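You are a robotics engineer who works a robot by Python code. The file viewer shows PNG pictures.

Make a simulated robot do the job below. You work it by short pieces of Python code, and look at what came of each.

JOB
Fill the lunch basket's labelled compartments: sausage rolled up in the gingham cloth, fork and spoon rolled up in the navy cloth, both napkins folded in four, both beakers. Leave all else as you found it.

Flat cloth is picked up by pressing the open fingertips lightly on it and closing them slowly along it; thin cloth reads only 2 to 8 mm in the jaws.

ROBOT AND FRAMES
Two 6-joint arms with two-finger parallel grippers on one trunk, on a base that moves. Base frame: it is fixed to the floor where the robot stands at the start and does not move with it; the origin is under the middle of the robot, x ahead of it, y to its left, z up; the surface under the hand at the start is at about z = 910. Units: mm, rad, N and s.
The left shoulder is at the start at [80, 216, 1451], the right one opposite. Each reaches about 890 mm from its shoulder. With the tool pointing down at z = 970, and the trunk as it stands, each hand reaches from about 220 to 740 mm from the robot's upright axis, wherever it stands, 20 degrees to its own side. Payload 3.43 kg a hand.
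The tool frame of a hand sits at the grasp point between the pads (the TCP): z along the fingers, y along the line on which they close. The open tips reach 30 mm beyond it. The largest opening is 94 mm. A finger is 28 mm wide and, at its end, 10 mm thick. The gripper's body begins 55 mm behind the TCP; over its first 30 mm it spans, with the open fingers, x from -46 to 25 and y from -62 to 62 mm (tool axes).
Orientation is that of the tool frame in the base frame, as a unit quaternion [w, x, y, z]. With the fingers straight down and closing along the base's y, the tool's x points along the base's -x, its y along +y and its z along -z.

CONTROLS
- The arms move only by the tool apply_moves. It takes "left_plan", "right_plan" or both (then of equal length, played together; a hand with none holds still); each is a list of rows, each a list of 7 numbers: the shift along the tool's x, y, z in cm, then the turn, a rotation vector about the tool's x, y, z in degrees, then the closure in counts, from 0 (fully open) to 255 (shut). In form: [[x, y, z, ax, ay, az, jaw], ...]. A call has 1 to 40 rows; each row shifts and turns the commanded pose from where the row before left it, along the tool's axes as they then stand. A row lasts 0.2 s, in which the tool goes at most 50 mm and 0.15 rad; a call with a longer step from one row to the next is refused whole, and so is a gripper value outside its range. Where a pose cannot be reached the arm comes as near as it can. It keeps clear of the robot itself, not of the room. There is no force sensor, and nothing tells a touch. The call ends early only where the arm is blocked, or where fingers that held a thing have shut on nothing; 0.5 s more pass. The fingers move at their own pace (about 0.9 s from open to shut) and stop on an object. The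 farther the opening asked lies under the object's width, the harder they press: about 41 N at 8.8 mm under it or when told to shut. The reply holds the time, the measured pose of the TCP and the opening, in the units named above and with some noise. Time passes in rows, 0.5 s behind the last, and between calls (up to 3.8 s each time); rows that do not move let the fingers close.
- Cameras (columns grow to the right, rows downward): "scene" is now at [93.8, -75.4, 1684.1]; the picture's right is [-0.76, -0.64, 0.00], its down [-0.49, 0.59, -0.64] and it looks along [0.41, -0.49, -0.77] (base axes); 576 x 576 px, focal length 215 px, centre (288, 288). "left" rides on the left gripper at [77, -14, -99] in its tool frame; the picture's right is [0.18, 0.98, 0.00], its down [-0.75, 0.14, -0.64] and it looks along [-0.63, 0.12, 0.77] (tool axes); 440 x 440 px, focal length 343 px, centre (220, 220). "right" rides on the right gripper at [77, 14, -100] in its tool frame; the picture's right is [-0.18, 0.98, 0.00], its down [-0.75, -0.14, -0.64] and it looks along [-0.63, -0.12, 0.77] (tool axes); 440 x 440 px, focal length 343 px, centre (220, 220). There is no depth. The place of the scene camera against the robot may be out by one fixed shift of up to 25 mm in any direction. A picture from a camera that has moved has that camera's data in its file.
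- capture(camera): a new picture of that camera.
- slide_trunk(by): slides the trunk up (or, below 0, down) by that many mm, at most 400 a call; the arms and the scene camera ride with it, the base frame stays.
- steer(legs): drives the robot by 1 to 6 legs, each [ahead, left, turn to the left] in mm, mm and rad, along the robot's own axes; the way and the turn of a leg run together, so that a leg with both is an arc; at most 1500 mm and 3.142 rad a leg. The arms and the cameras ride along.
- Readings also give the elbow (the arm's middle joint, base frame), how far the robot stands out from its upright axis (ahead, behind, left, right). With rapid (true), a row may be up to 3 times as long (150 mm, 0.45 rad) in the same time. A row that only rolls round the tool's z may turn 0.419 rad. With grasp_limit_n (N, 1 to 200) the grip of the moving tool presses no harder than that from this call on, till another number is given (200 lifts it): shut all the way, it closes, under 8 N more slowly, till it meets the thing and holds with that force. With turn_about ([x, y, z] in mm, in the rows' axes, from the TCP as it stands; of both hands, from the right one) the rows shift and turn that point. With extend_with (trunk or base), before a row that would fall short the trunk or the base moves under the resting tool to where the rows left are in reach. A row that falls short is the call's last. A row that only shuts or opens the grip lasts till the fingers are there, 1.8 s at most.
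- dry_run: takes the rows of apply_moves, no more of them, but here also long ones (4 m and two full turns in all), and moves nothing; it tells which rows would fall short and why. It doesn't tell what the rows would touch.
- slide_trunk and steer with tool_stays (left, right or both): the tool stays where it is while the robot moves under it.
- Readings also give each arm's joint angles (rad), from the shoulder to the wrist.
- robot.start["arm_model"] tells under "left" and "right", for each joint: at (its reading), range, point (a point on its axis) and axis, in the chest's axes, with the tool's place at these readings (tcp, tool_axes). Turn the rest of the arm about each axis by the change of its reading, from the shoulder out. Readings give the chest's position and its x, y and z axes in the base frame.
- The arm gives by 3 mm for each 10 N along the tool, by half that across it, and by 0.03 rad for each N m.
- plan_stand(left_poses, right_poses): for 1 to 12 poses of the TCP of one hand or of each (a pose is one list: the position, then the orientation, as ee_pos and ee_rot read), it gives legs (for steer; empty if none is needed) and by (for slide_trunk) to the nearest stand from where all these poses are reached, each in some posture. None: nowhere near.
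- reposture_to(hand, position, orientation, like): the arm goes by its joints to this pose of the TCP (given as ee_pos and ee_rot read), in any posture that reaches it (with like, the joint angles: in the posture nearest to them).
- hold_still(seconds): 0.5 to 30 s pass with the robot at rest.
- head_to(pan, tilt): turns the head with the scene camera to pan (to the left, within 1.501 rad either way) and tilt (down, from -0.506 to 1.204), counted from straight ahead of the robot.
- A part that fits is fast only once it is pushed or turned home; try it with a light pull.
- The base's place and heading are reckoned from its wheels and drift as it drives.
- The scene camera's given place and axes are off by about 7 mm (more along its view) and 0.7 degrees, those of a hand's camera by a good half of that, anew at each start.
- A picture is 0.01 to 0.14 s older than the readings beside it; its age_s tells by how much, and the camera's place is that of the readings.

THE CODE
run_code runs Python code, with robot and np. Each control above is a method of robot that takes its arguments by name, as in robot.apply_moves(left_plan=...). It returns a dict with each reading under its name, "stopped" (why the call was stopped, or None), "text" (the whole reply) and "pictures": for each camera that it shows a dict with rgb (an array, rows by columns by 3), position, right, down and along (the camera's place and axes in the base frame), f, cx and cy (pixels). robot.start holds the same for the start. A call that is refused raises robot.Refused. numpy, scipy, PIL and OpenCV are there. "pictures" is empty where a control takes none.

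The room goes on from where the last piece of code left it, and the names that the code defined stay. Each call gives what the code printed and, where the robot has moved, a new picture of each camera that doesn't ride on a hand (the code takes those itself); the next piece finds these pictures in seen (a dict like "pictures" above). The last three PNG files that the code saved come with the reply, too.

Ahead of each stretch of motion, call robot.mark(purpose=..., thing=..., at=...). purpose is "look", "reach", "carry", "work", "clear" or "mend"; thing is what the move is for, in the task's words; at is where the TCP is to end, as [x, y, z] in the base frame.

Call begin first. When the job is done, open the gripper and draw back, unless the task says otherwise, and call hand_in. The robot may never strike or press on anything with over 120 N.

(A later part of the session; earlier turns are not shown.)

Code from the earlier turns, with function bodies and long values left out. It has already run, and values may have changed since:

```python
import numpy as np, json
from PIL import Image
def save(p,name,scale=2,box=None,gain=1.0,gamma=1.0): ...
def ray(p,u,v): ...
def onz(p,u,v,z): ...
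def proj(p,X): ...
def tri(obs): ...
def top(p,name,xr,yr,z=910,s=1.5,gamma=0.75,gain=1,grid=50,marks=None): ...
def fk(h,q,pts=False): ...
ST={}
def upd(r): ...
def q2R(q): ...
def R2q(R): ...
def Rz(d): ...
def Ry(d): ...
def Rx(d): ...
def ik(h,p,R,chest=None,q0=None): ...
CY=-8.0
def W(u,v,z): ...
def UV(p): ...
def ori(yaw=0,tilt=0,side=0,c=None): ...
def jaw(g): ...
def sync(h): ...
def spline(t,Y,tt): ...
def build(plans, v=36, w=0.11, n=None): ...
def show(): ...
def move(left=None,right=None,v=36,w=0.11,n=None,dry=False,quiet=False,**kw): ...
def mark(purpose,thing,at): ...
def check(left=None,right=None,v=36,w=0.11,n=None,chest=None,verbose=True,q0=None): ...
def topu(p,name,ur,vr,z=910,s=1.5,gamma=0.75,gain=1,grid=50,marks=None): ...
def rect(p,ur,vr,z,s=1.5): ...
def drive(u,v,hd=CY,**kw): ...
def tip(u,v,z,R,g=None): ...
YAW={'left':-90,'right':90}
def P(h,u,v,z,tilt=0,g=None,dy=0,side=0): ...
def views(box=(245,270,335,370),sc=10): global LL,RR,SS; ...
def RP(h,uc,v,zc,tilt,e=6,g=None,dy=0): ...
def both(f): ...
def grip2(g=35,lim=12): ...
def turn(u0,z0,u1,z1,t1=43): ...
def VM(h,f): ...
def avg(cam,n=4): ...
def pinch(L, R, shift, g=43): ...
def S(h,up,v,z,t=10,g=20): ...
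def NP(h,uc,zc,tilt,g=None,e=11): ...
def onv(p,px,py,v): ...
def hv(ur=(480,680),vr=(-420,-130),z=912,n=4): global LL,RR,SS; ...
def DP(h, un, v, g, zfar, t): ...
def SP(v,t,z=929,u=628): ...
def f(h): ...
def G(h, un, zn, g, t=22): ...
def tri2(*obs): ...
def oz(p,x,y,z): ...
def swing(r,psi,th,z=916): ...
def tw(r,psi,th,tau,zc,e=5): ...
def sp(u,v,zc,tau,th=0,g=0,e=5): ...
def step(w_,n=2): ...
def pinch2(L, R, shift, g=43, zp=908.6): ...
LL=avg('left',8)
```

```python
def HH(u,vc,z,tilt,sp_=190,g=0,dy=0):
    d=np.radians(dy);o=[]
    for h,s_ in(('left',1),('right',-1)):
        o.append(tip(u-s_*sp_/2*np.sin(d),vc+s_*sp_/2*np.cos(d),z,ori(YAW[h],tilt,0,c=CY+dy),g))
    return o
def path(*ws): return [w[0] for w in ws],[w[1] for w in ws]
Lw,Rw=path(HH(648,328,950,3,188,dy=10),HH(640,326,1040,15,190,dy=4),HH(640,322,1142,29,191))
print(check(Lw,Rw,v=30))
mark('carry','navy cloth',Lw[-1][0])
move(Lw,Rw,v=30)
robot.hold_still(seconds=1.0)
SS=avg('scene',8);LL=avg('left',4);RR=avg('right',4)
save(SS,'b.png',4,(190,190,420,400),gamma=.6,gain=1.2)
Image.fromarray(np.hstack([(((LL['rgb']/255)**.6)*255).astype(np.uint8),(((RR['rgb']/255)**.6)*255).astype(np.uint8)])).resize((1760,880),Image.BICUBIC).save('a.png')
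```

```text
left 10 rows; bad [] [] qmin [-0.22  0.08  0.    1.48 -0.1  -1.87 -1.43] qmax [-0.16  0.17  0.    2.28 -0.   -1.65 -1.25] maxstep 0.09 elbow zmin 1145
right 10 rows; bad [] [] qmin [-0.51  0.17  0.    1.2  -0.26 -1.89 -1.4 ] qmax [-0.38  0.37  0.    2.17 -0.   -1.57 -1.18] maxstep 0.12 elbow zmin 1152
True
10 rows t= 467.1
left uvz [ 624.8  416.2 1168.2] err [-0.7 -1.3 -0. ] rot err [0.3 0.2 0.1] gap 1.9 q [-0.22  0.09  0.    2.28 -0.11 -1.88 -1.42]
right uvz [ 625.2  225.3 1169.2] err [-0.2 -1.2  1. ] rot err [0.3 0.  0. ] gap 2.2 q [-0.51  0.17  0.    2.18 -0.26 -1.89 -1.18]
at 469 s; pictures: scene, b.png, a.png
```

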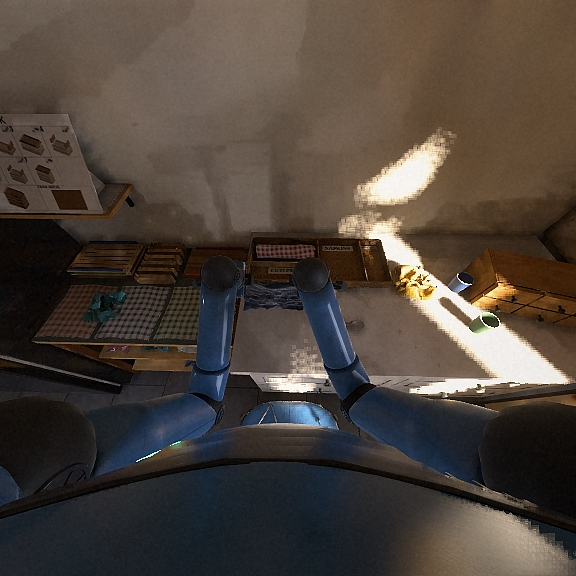

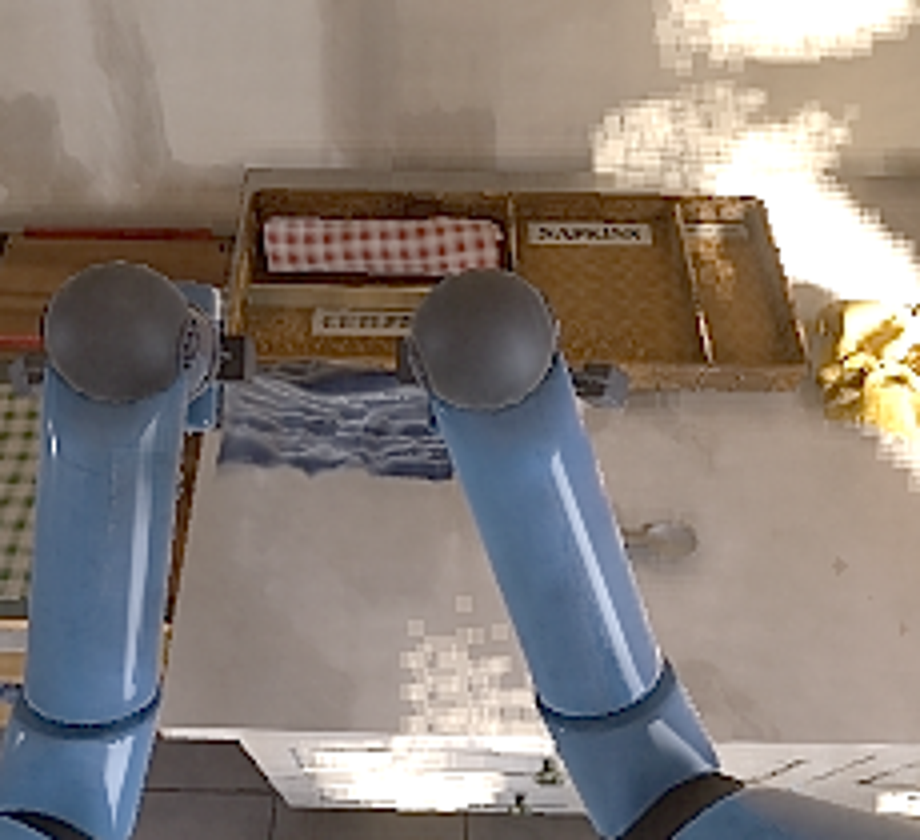

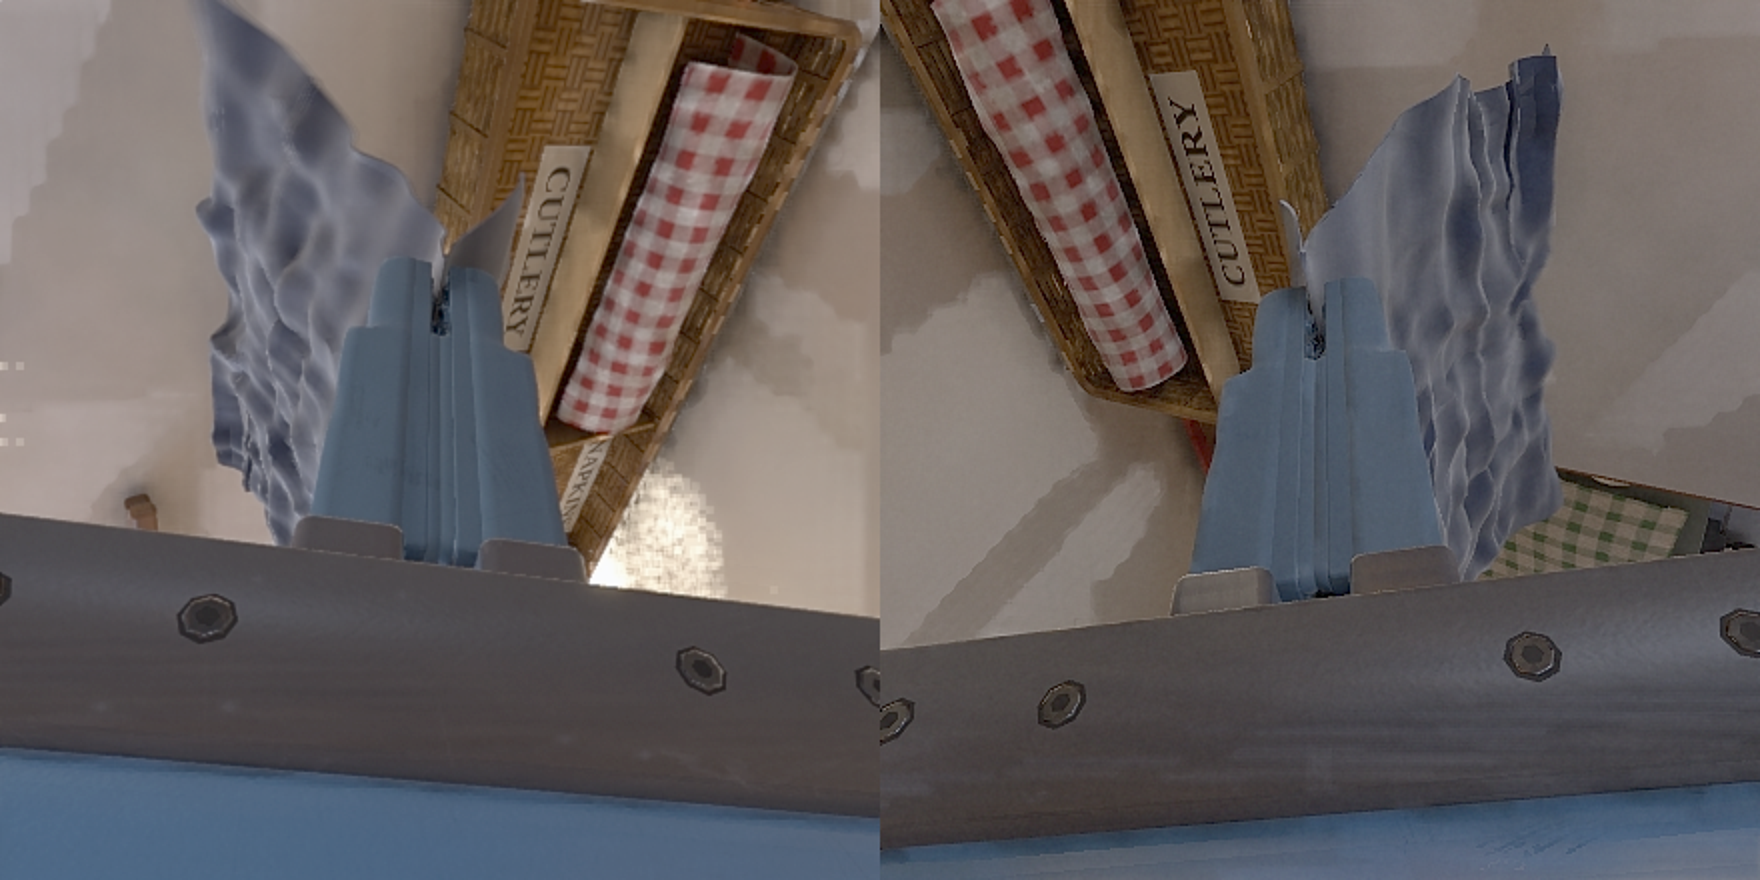

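```python
LL=avg('left',8);RR=avg('right',8)
save(RR,'a.png',4,(200,10,360,300),gamma=.7)
save(LL,'b.png',4,(50,0,230,280),gamma=.7)
print('right corner',tri2((RR,(1548-880)/2,45/2),(LL,215/2,462/2)))
print('left corner',tri2((RR,(1562-880)/2,500/2),(SS,190+218/4,190+462/4)))
```

```text
right corner (array([640.1, 213.9, 957.5]), array([1.8, 1.8]))
left corner (array([633.5, 435.2, 986.7]), array([12.9, 12.9]))
at 470 s; pictures: a.png, b.png
```

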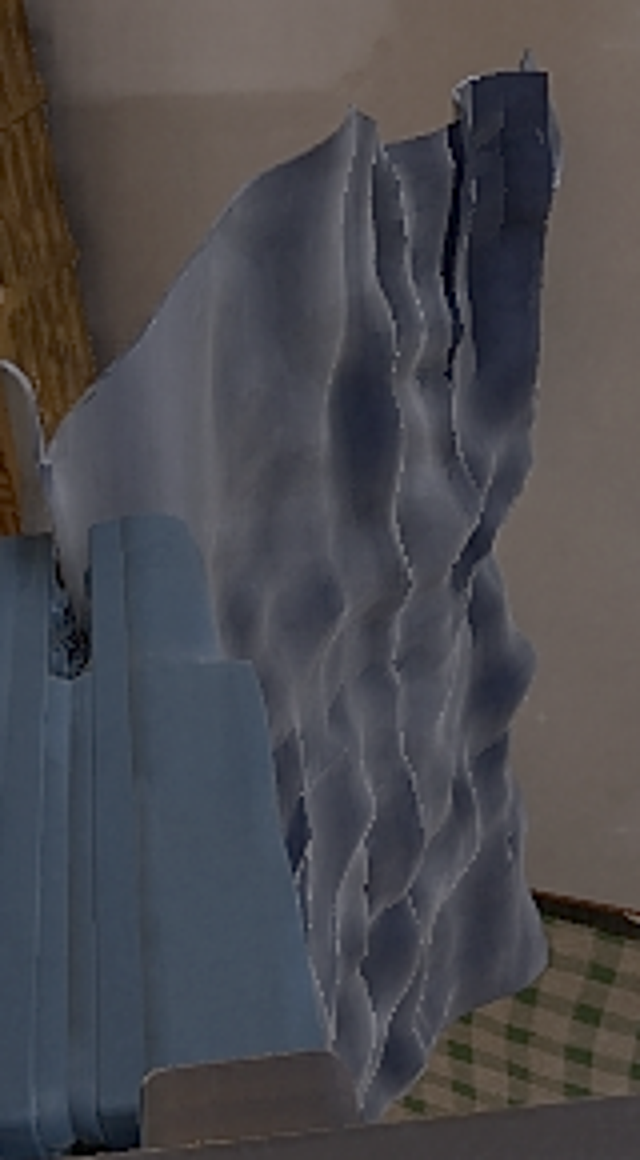

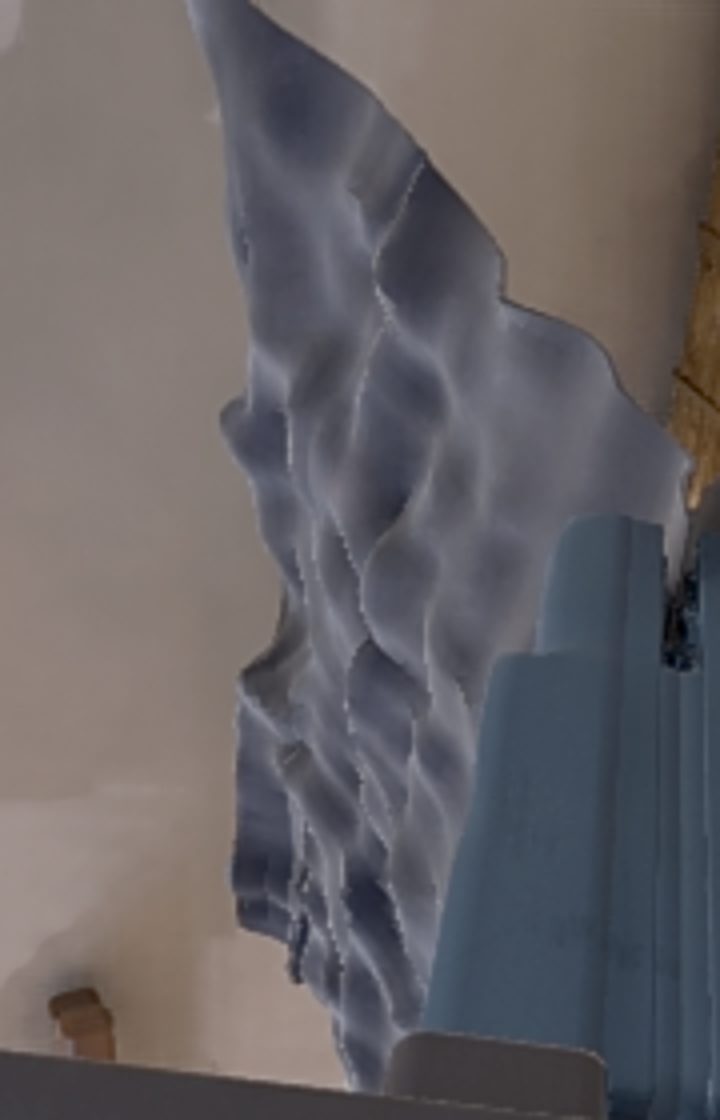

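```python
print('left corner by right cam',onv(RR,(1562-880)/2,500/2,442).round(0), onv(LL,97,0,442).round(0))
Lw,Rw=path(HH(662,200,1142,29,191),HH(672,53,1132,28,191))
L2,R2=path(HH(650,53,1102,24,191),HH(560,53,1005,10,191),HH(482,53,918,0,191))
print(check(Lw+L2,Rw+R2,v=30))
mark('work','navy cloth',L2[-1][0])
move(Lw,Rw,v=[28,20])
robot.hold_still(seconds=1.0)
SS=avg('scene',8);LL=avg('left',4);RR=avg('right',4)
save(SS,'b.png',4,(250,220,440,390),gamma=.6,gain=1.2)
Image.fromarray(np.hstack([(((LL['rgb']/255)**.6)*255).astype(np.uint8),(((RR['rgb']/255)**.6)*255).astype(np.uint8)])).resize((1760,880),Image.BICUBIC).save('a.png')
```

```text
left corner by right cam [625. 442. 970.] [632. 442. 973.]
left 21 rows; bad [] [] qmin [-0.91  0.09  0.    1.49 -0.34 -1.87 -1.43] qmax [-0.22  0.46  0.    2.28  0.   -1.68 -0.68] maxstep 0.1 elbow zmin 1145
right 21 rows; bad [] [] qmin [-0.51 -0.23  0.    1.95 -0.26 -1.89 -1.91] qmax [ 0.36  0.17  0.    2.24  0.13 -1.72 -1.18] maxstep 0.12 elbow zmin 1139
True
13 rows t= 473.3
left uvz [ 656.8  146.9 1156.4] err [-1.1 -1.6 -2.1] rot err [ 0.5 -0.2 -0.2] gap 1.9 q [-0.79  0.46  0.    1.69 -0.35 -1.78 -0.94]
right uvz [ 658.7  -43.2 1158.4] err [ 0.8 -0.7 -0.1] rot err [0.1 0.  0.1] gap 2.2 q [ 0.28  0.16  0.    2.16  0.13 -1.84 -1.78]
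at 474 s; pictures: scene, b.png, a.png
```

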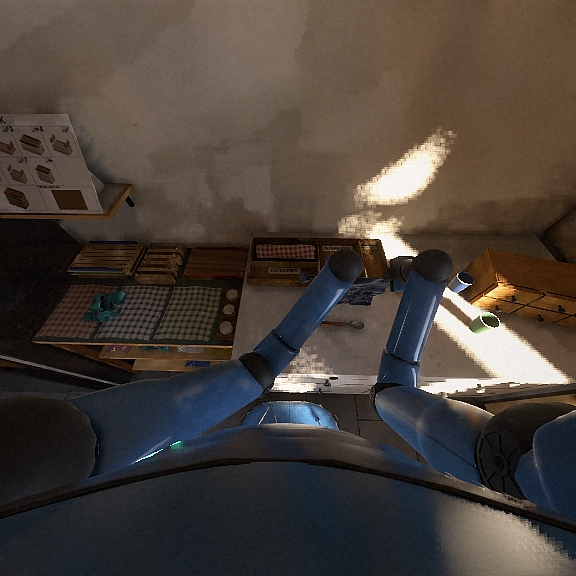

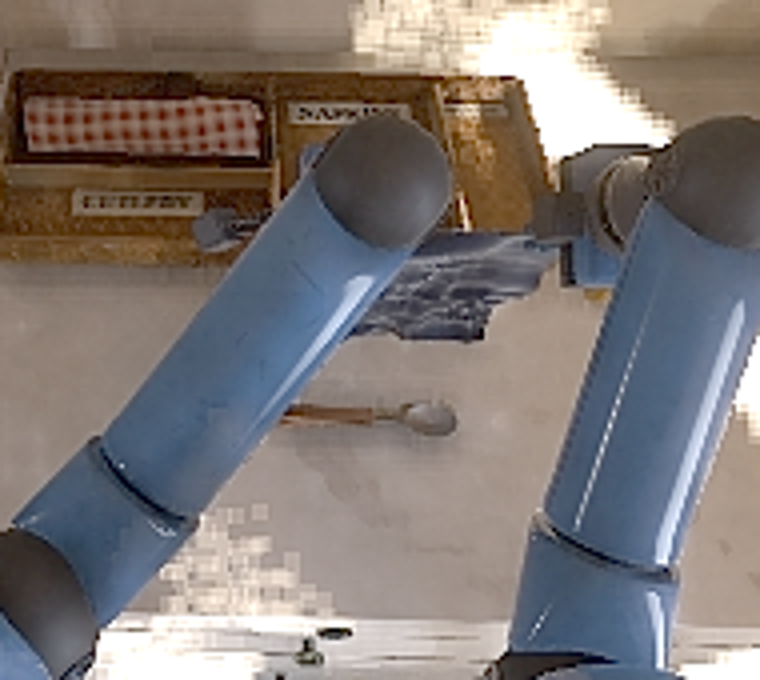

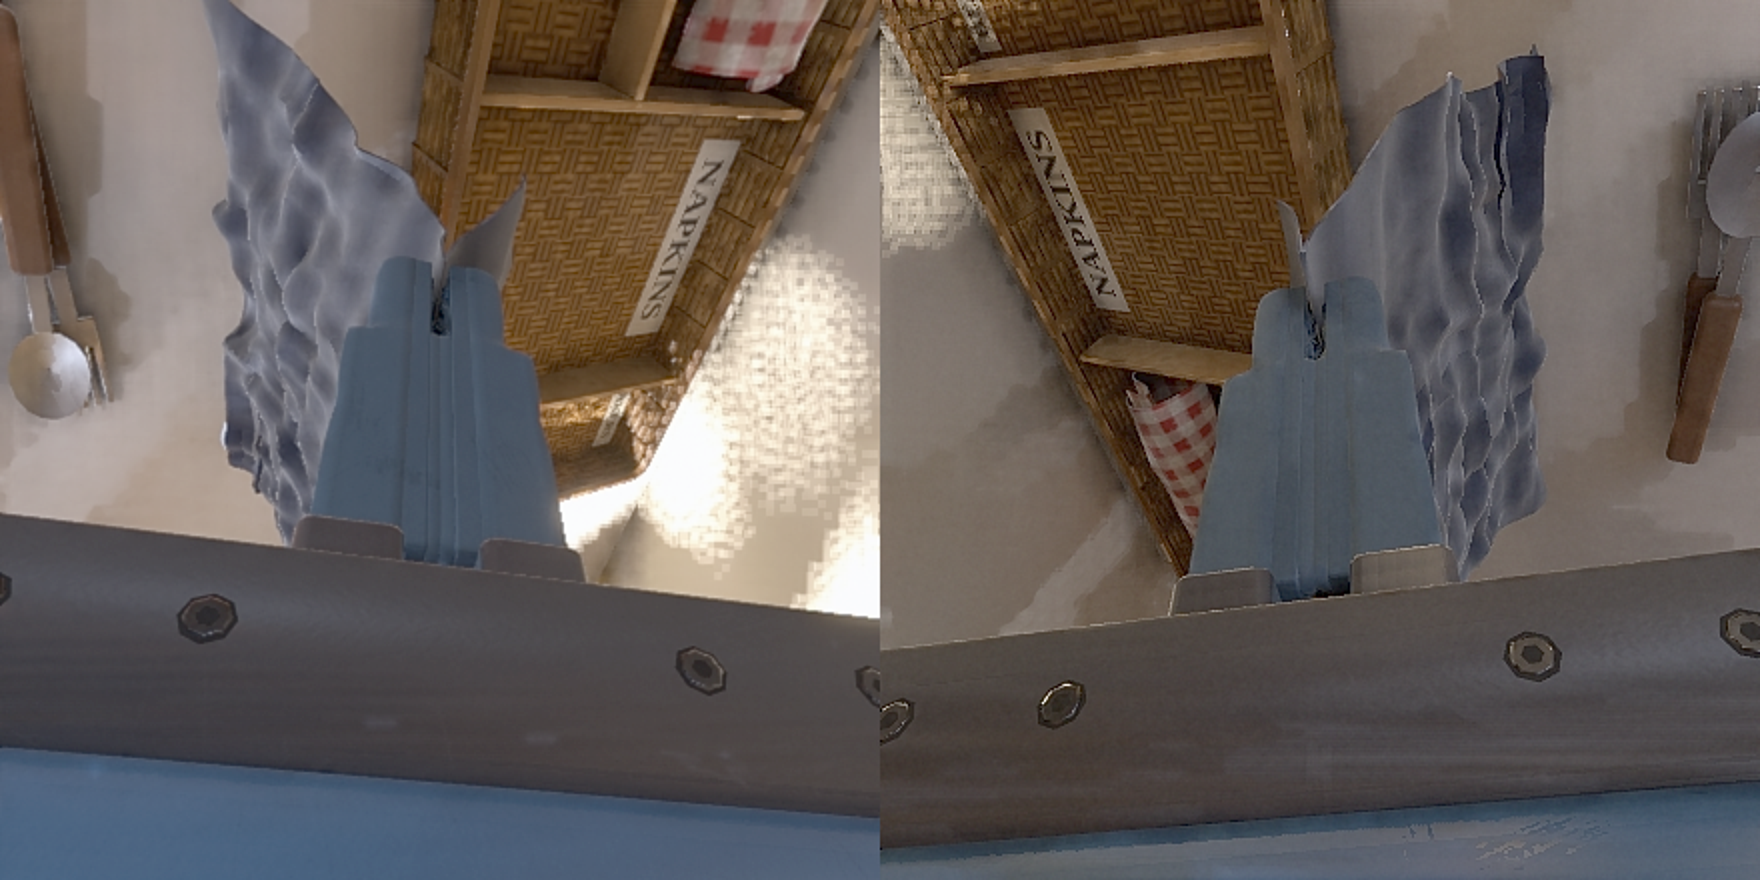

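```python
print('bowl centre',tri2((LL,49/2,376/2),(RR,(1745-880)/2,175/2)))
print('spoon handle front',tri2((LL,32/2,273/2),(RR,(1724-880)/2,298/2)))
print('spoon handle end',oz(RR,(1683-880)/2,461/2,930),'fork front',oz(LL,60/2,263/2,920),'tines',oz(RR,(1703-880)/2,88/2,916))
print('low right corner',tri2((RR,(1534-880)/2,45/2),(LL,228/2,462/2)))
Lw,Rw=path(HH(657,53,1108,25,191),HH(640,53,1085,22,191),HH(605,53,1048,16,191))
move(Lw,Rw,v=14)
SS=avg('scene',8);LL=avg('left',4);RR=avg('right',4)
topu(SS,'b.png',(520,760),(-120,220),z=912,s=3,gamma=.6,grid=50)
Image.fromarray(np.hstack([(((LL['rgb']/255)**.6)*255).astype(np.uint8),(((RR['rgb']/255)**.6)*255).astype(np.uint8)])).resize((1760,880),Image.BICUBIC).save('a.png')
```

```text
bowl centre (array([596.3,   2.6, 924. ]), array([1.7, 1.7]))
spoon handle front (array([596.4,  57.6, 925. ]), array([0.3, 0.3]))
spoon handle end [598.9 153.8 930. ] fork front [608.2  59.1 920. ] tines [618.4 -28.5 916. ]
low right corner (array([674.9, -55.7, 945.9]), array([1.5, 1.5]))
8 rows t= 476.4
left uvz [ 595.4  147.7 1074.8] err [-1.3 -0.8 -2. ] rot err [ 0.3  0.2 -0.1] gap 1.9 q [-0.82  0.35  0.    1.64 -0.21 -1.8  -0.84]
right uvz [ 597.1  -42.7 1076.7] err [ 0.3 -0.2 -0.1] rot err [-0.1 -0.3  0.2] gap 2.2 q [ 0.3   0.    0.    2.11  0.08 -1.84 -1.82]
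at 477 s; pictures: scene, b.png, a.png
```

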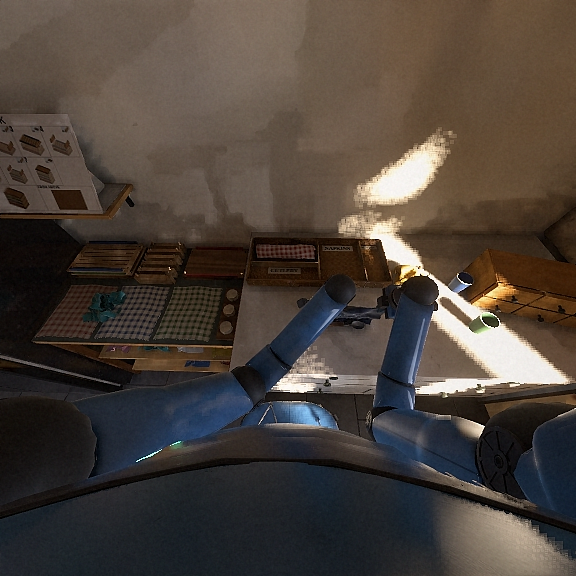

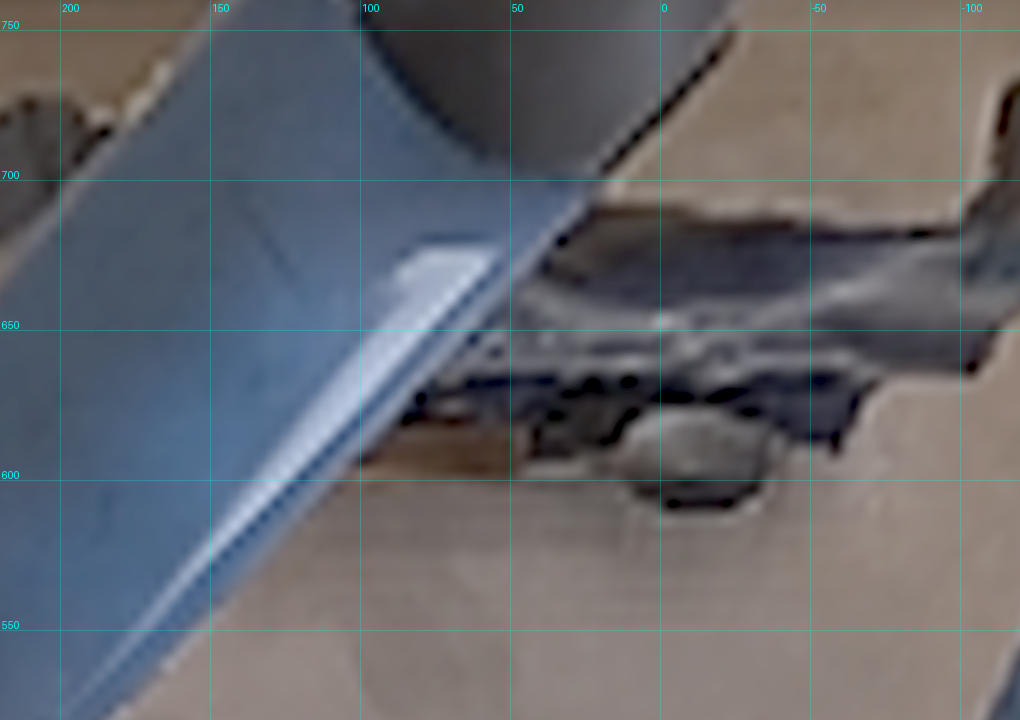

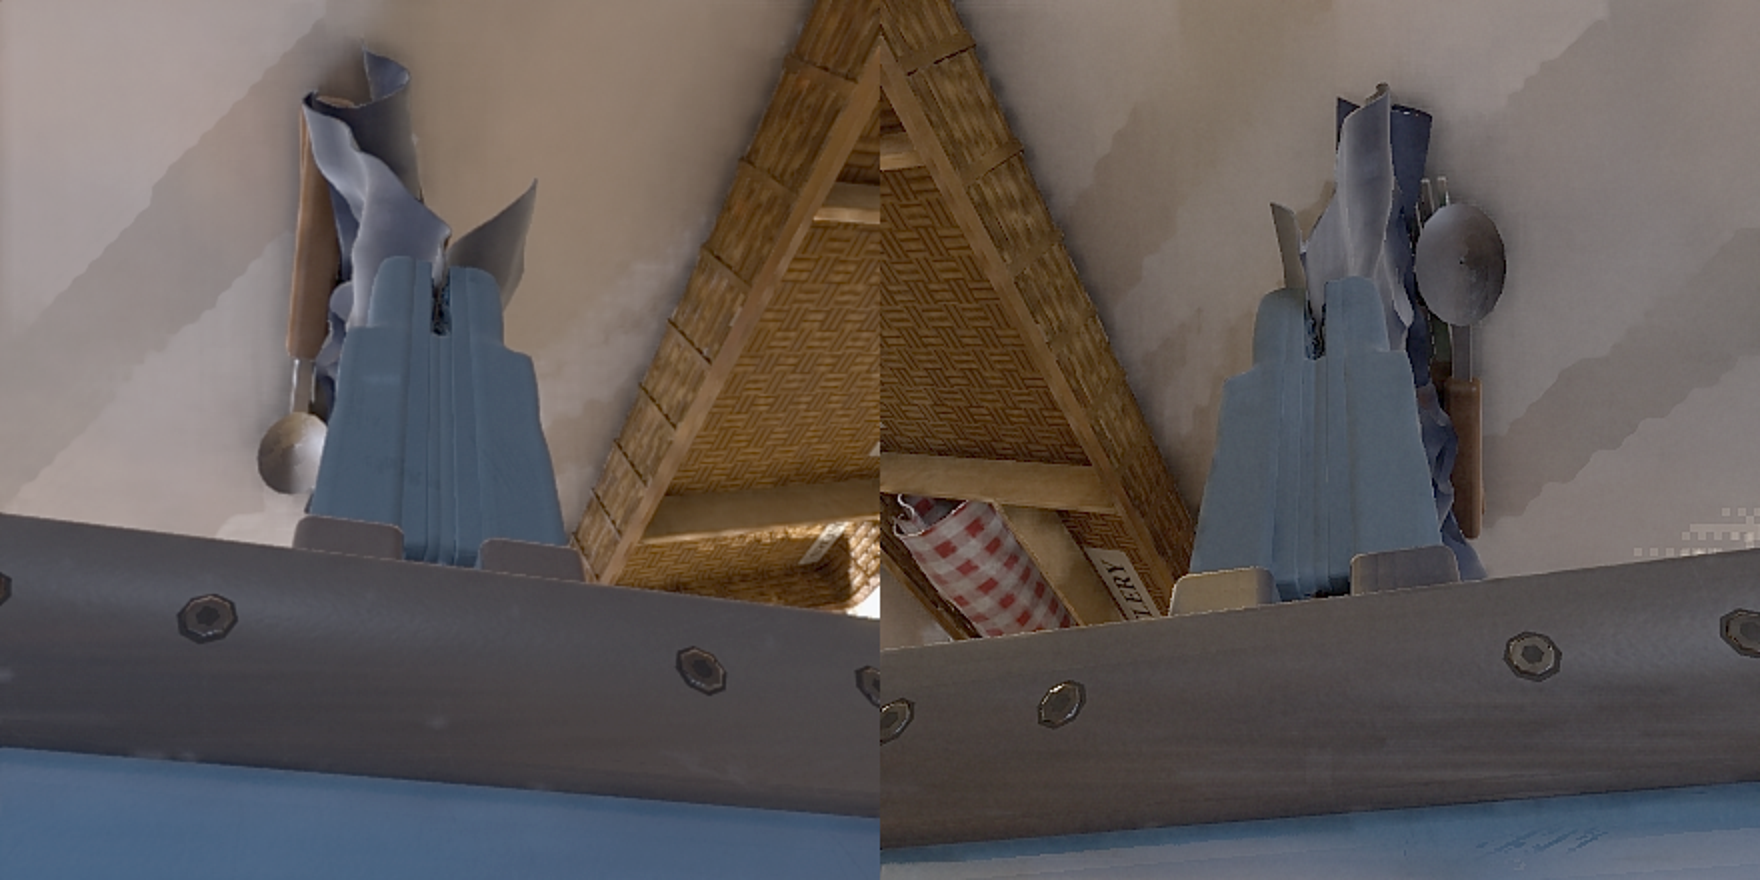

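```python
LL=avg('left',8);RR=avg('right',8)
for x,y in ((365,45),(410,75),(375,100),(310,100)): print(oz(LL,x/2,y/2,912),oz(LL,x/2,y/2,925),onv(LL,x/2,y/2,172).round(0))
for x,y in ((1340,98),(1385,85),(1430,112)): print(oz(RR,(x-880)/2,y/2,912),onv(RR,(x-880)/2,y/2,-57).round(0))
save(LL,'a.png',6,(120,10,280,200),gamma=.6)
save(RR,'b.png',6,(180,30,330,200),gamma=.6)
```

```text
[612.6 173.3 912. ] [609.8 175.8 925. ] [614. 172. 905.]
[629.5 166.2 912. ] [625.8 169.  925. ] [622. 172. 939.]
[618.1 156.7 912. ] [615.1 160.  925. ] [604. 172. 972.]
[595.5 154.2 912. ] [593.6 157.6 925. ] [585. 172. 980.]
[636.4 -57.3 912. ] [637. -57. 911.]
[619.5 -59.7 912. ] [622. -57. 901.]
[604.6 -49.3 912. ] [600. -57. 939.]
at 477 s; pictures: a.png, b.png
```

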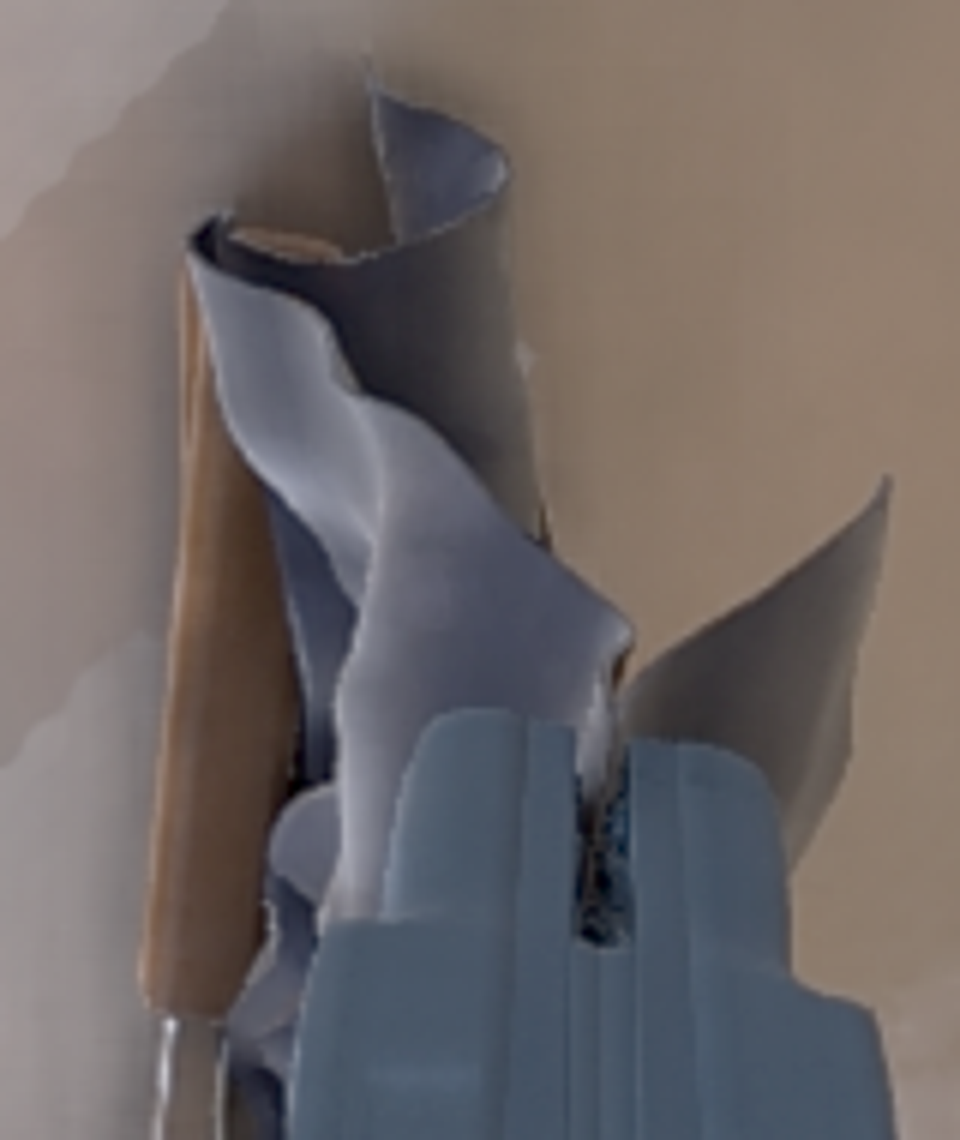

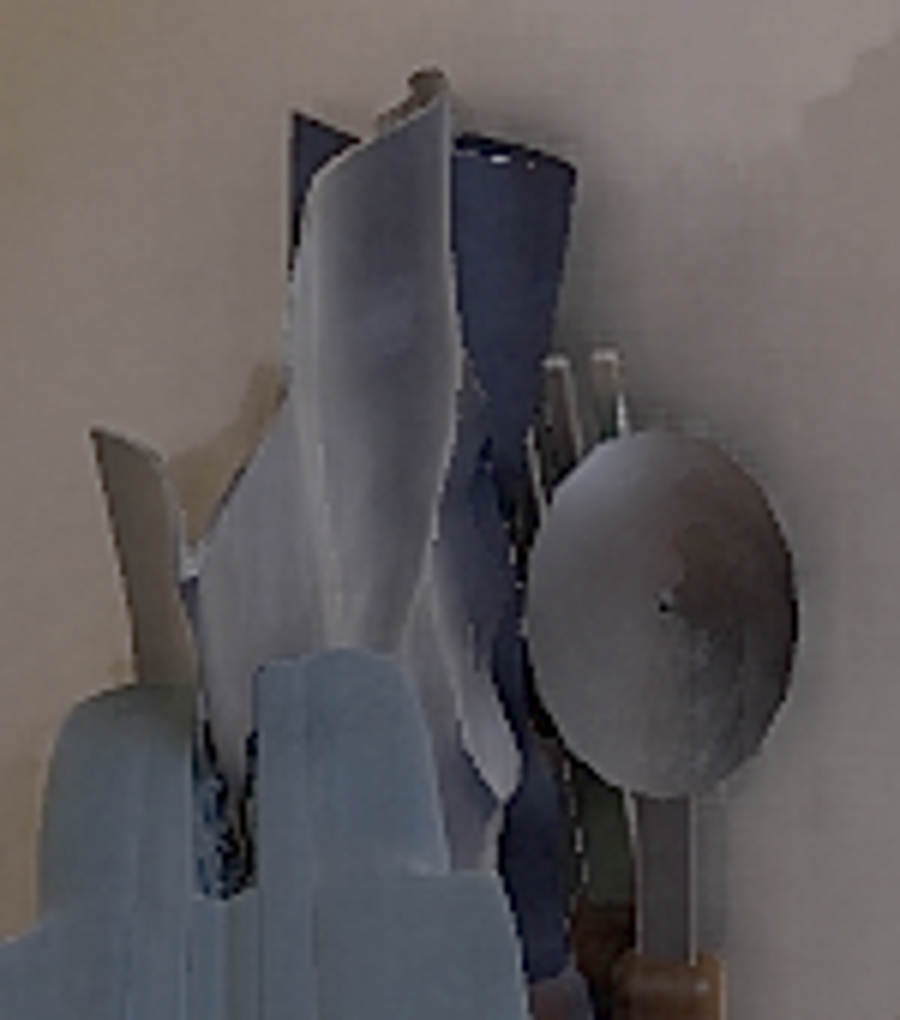

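```python
Lw,Rw=path(HH(560,53,1008,10,191),HH(520,53,962,4,190),HH(496,53,920,0,189))
mark('work','navy cloth',Lw[-1][0])
move(Lw,Rw,v=20,quiet=True)
mark('clear','navy cloth',W(560,110,990))
L1,R1=path(HH(494,53,920,0,189,g=28),HH(492,53,950,0,189,g=34))
Lw=L1+[P('left',600,92,965,0,50)];Rw=R1+[P('right',590,-95,985,0,43)]
move(Lw,Rw,n=[2,2,4])
hv((440,700),(-120,220),914,6)
```

```text
8 rows t= 482.1
left uvz [599.3  91.5 991.7] err [-0.7 -0.5 -3.3] rot err [ 0.4 -0.1 -0.1] gap 49.6 q [-0.81  0.57  0.    1.05 -0.   -1.63 -0.78]
right uvz [ 591.2  -96.1 1014.3] err [ 1.2 -1.1 -0.7] rot err [ 0.2 -0.2  0.1] gap 41.4 q [ 0.39  0.13  0.    1.78  0.   -1.91 -1.95]
at 482 s; pictures: scene, a.png, b.png
```

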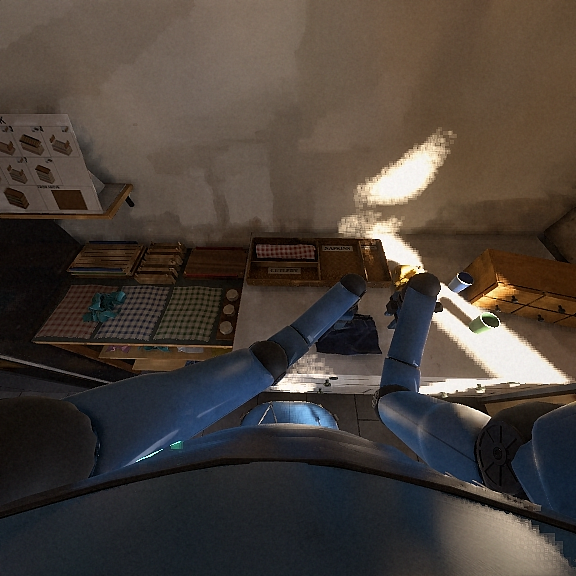

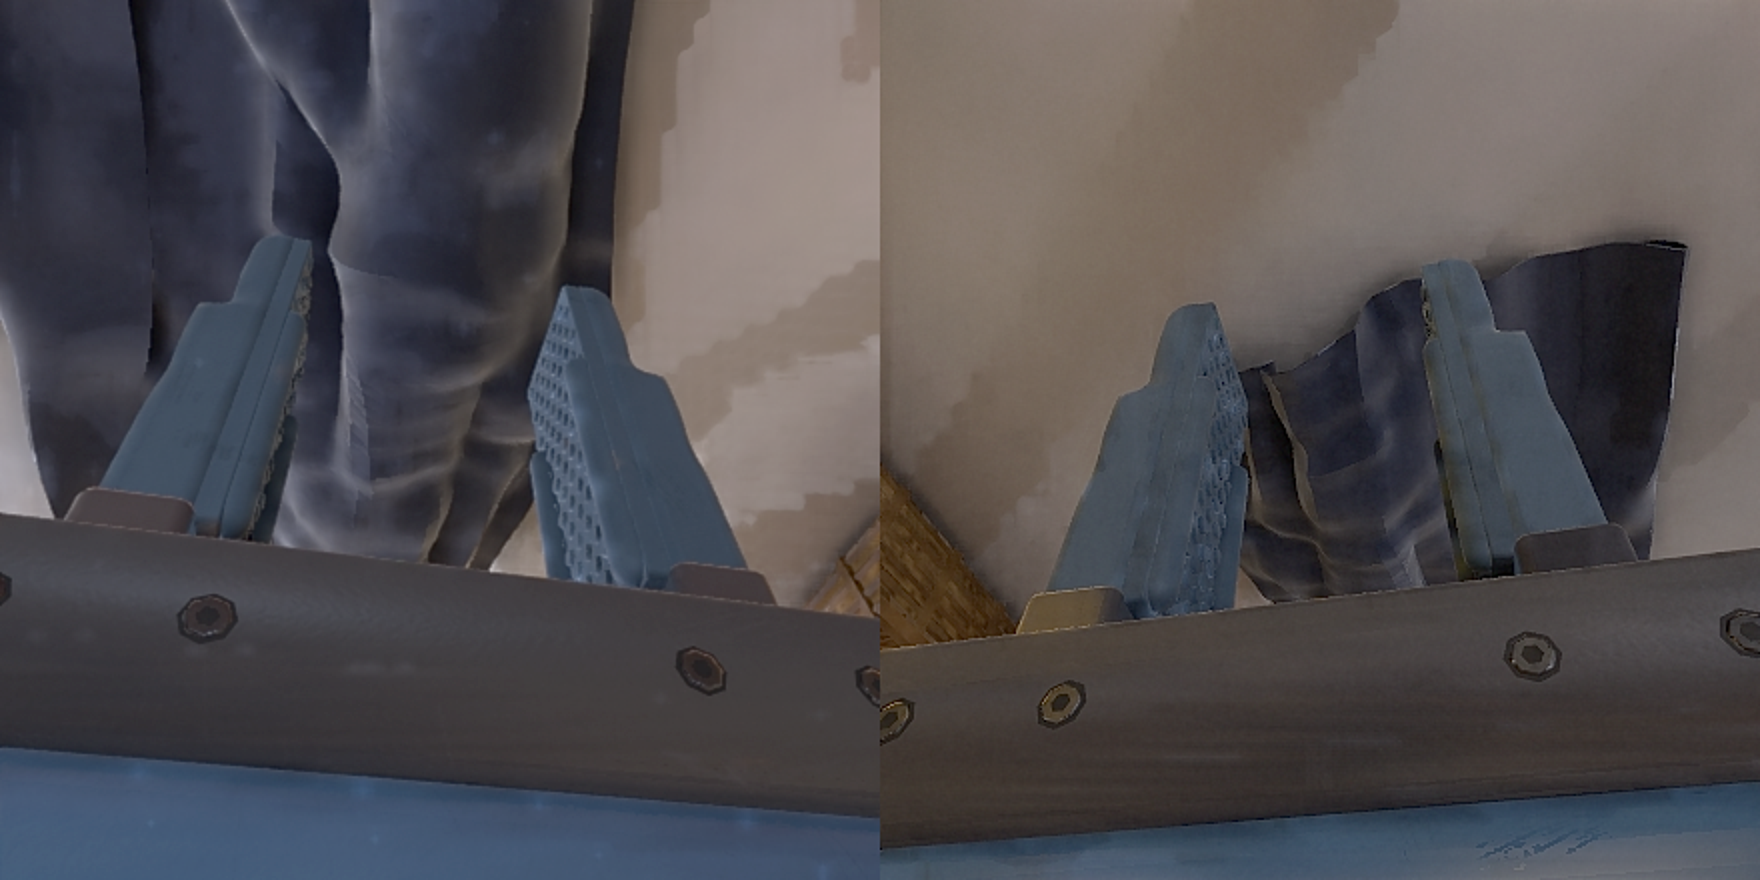

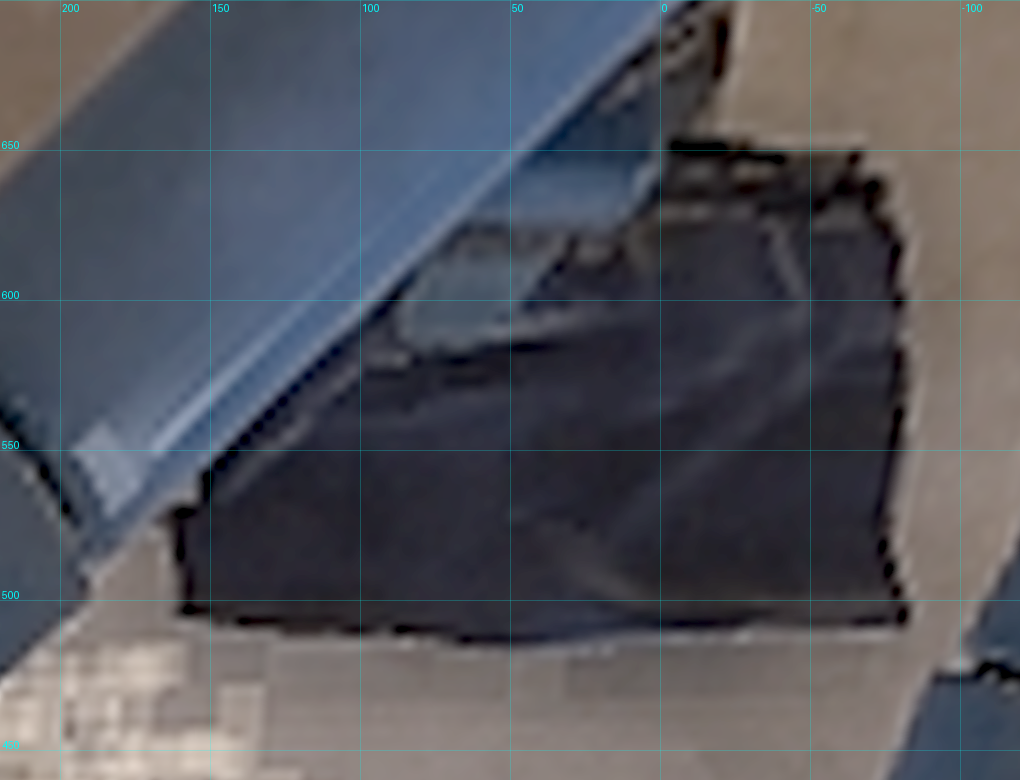

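```python
topu(LL,'c.png',(520,680),(20,180),z=918,s=5,gamma=.55,gain=1.2,grid=20)
mark('reach','fork and spoon',W(602,90,943))
move([P('left',602,90,930,0,46),P('left',602,90,914.5,0,44)],None,v=[15,6])
LL=avg('left',6);save(LL,'a.png',2,gamma=.6)
```

```text
6 rows t= 483.7
left uvz [602.   89.4 945. ] err [ 0.  -0.6  0.5] rot err [ 0.3 -0.  -0.1] gap 43.7 q [-0.81  0.62  0.    0.82 -0.   -1.44 -0.78]
right uvz [ 590.4  -95.4 1014.8] err [ 0.4 -0.4 -0.2] rot err [ 0.2 -0.2  0.1] gap 41.4 q [ 0.39  0.13  0.    1.78  0.   -1.91 -1.95]
at 484 s; pictures: scene, c.png, a.png
```

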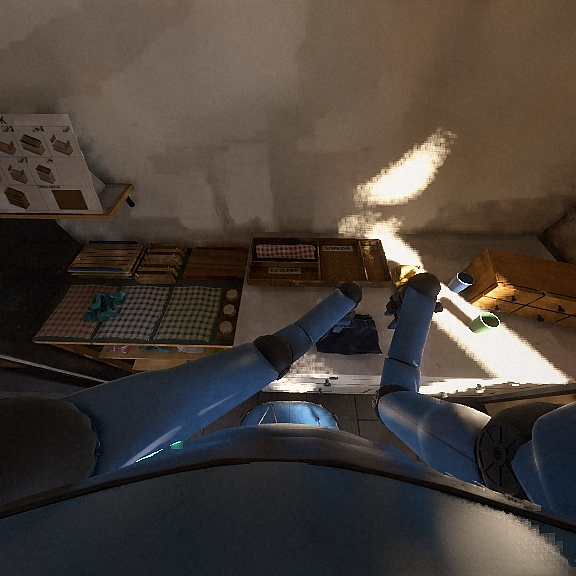

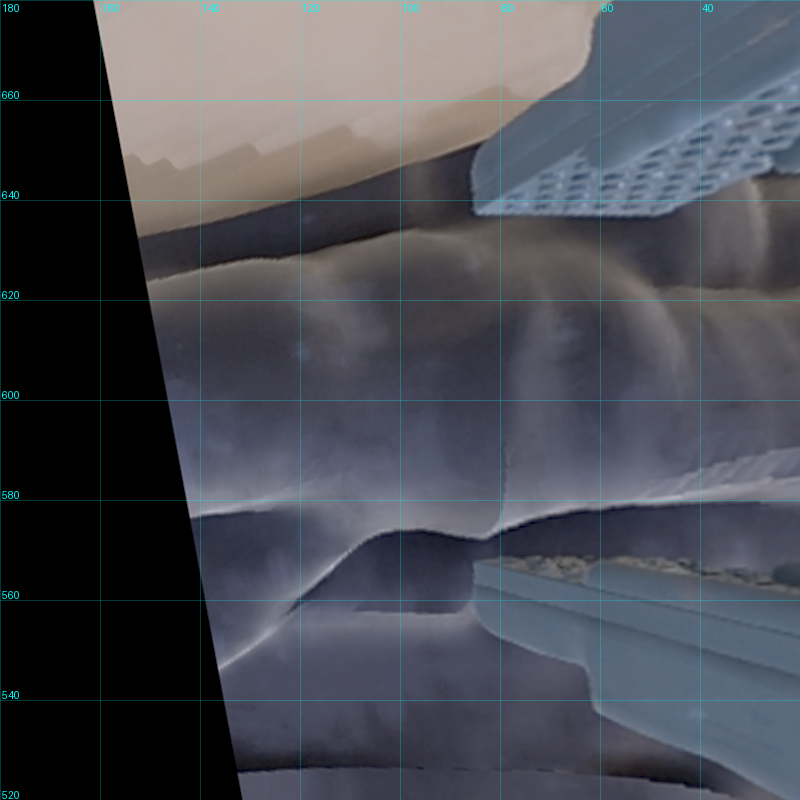

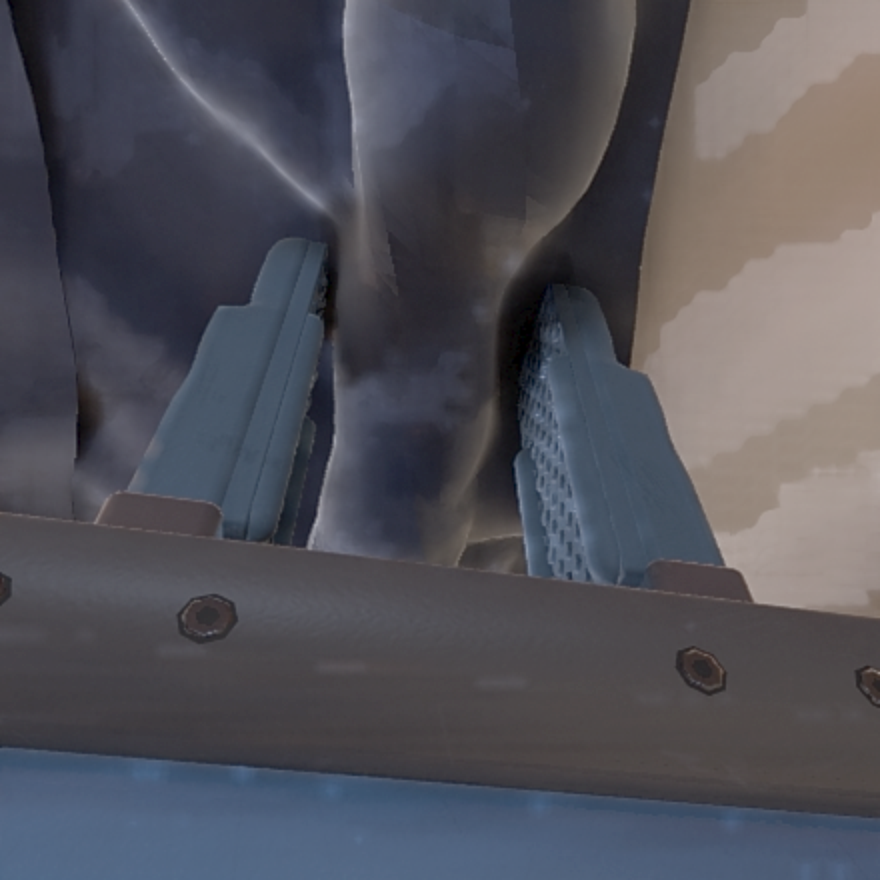

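```python
move([P('left',602,90,912,0,40),P('left',601.5,90,912,0,20)],None,n=[1,5],grasp_limit_n=12)
move([P('left',601.5,90,912,0,0)],None,n=[1],grasp_limit_n=12)
hv((440,700),(-120,220),914,6)
```

```text
6 rows t= 486.1
left uvz [603.   87.7 945.1] err [ 1.5 -2.3  3.1] rot err [ 0.1 -0.2 -0.3] gap 21.5 q [-0.81  0.62  0.    0.81 -0.   -1.43 -0.78]
right uvz [ 590.2  -95.5 1014.9] err [ 0.2 -0.5 -0.1] rot err [ 0.2 -0.2  0.1] gap 41.4 q [ 0.39  0.13  0.    1.78  0.   -1.91 -1.95]
1 rows t= 486.4
left uvz [603.1  87.7 945.1] err [ 1.6 -2.3  3.1] rot err [ 0.1 -0.2 -0.3] gap 21.5 q [-0.81  0.62  0.    0.81 -0.   -1.43 -0.78]
right uvz [ 590.2  -95.5 1014.9] err [ 0.2 -0.5 -0.1] rot err [ 0.2 -0.2  0.1] gap 41.4 q [ 0.39  0.13  0.    1.78  0.   -1.91 -1.95]
at 486 s; pictures: scene, a.png, b.png
```

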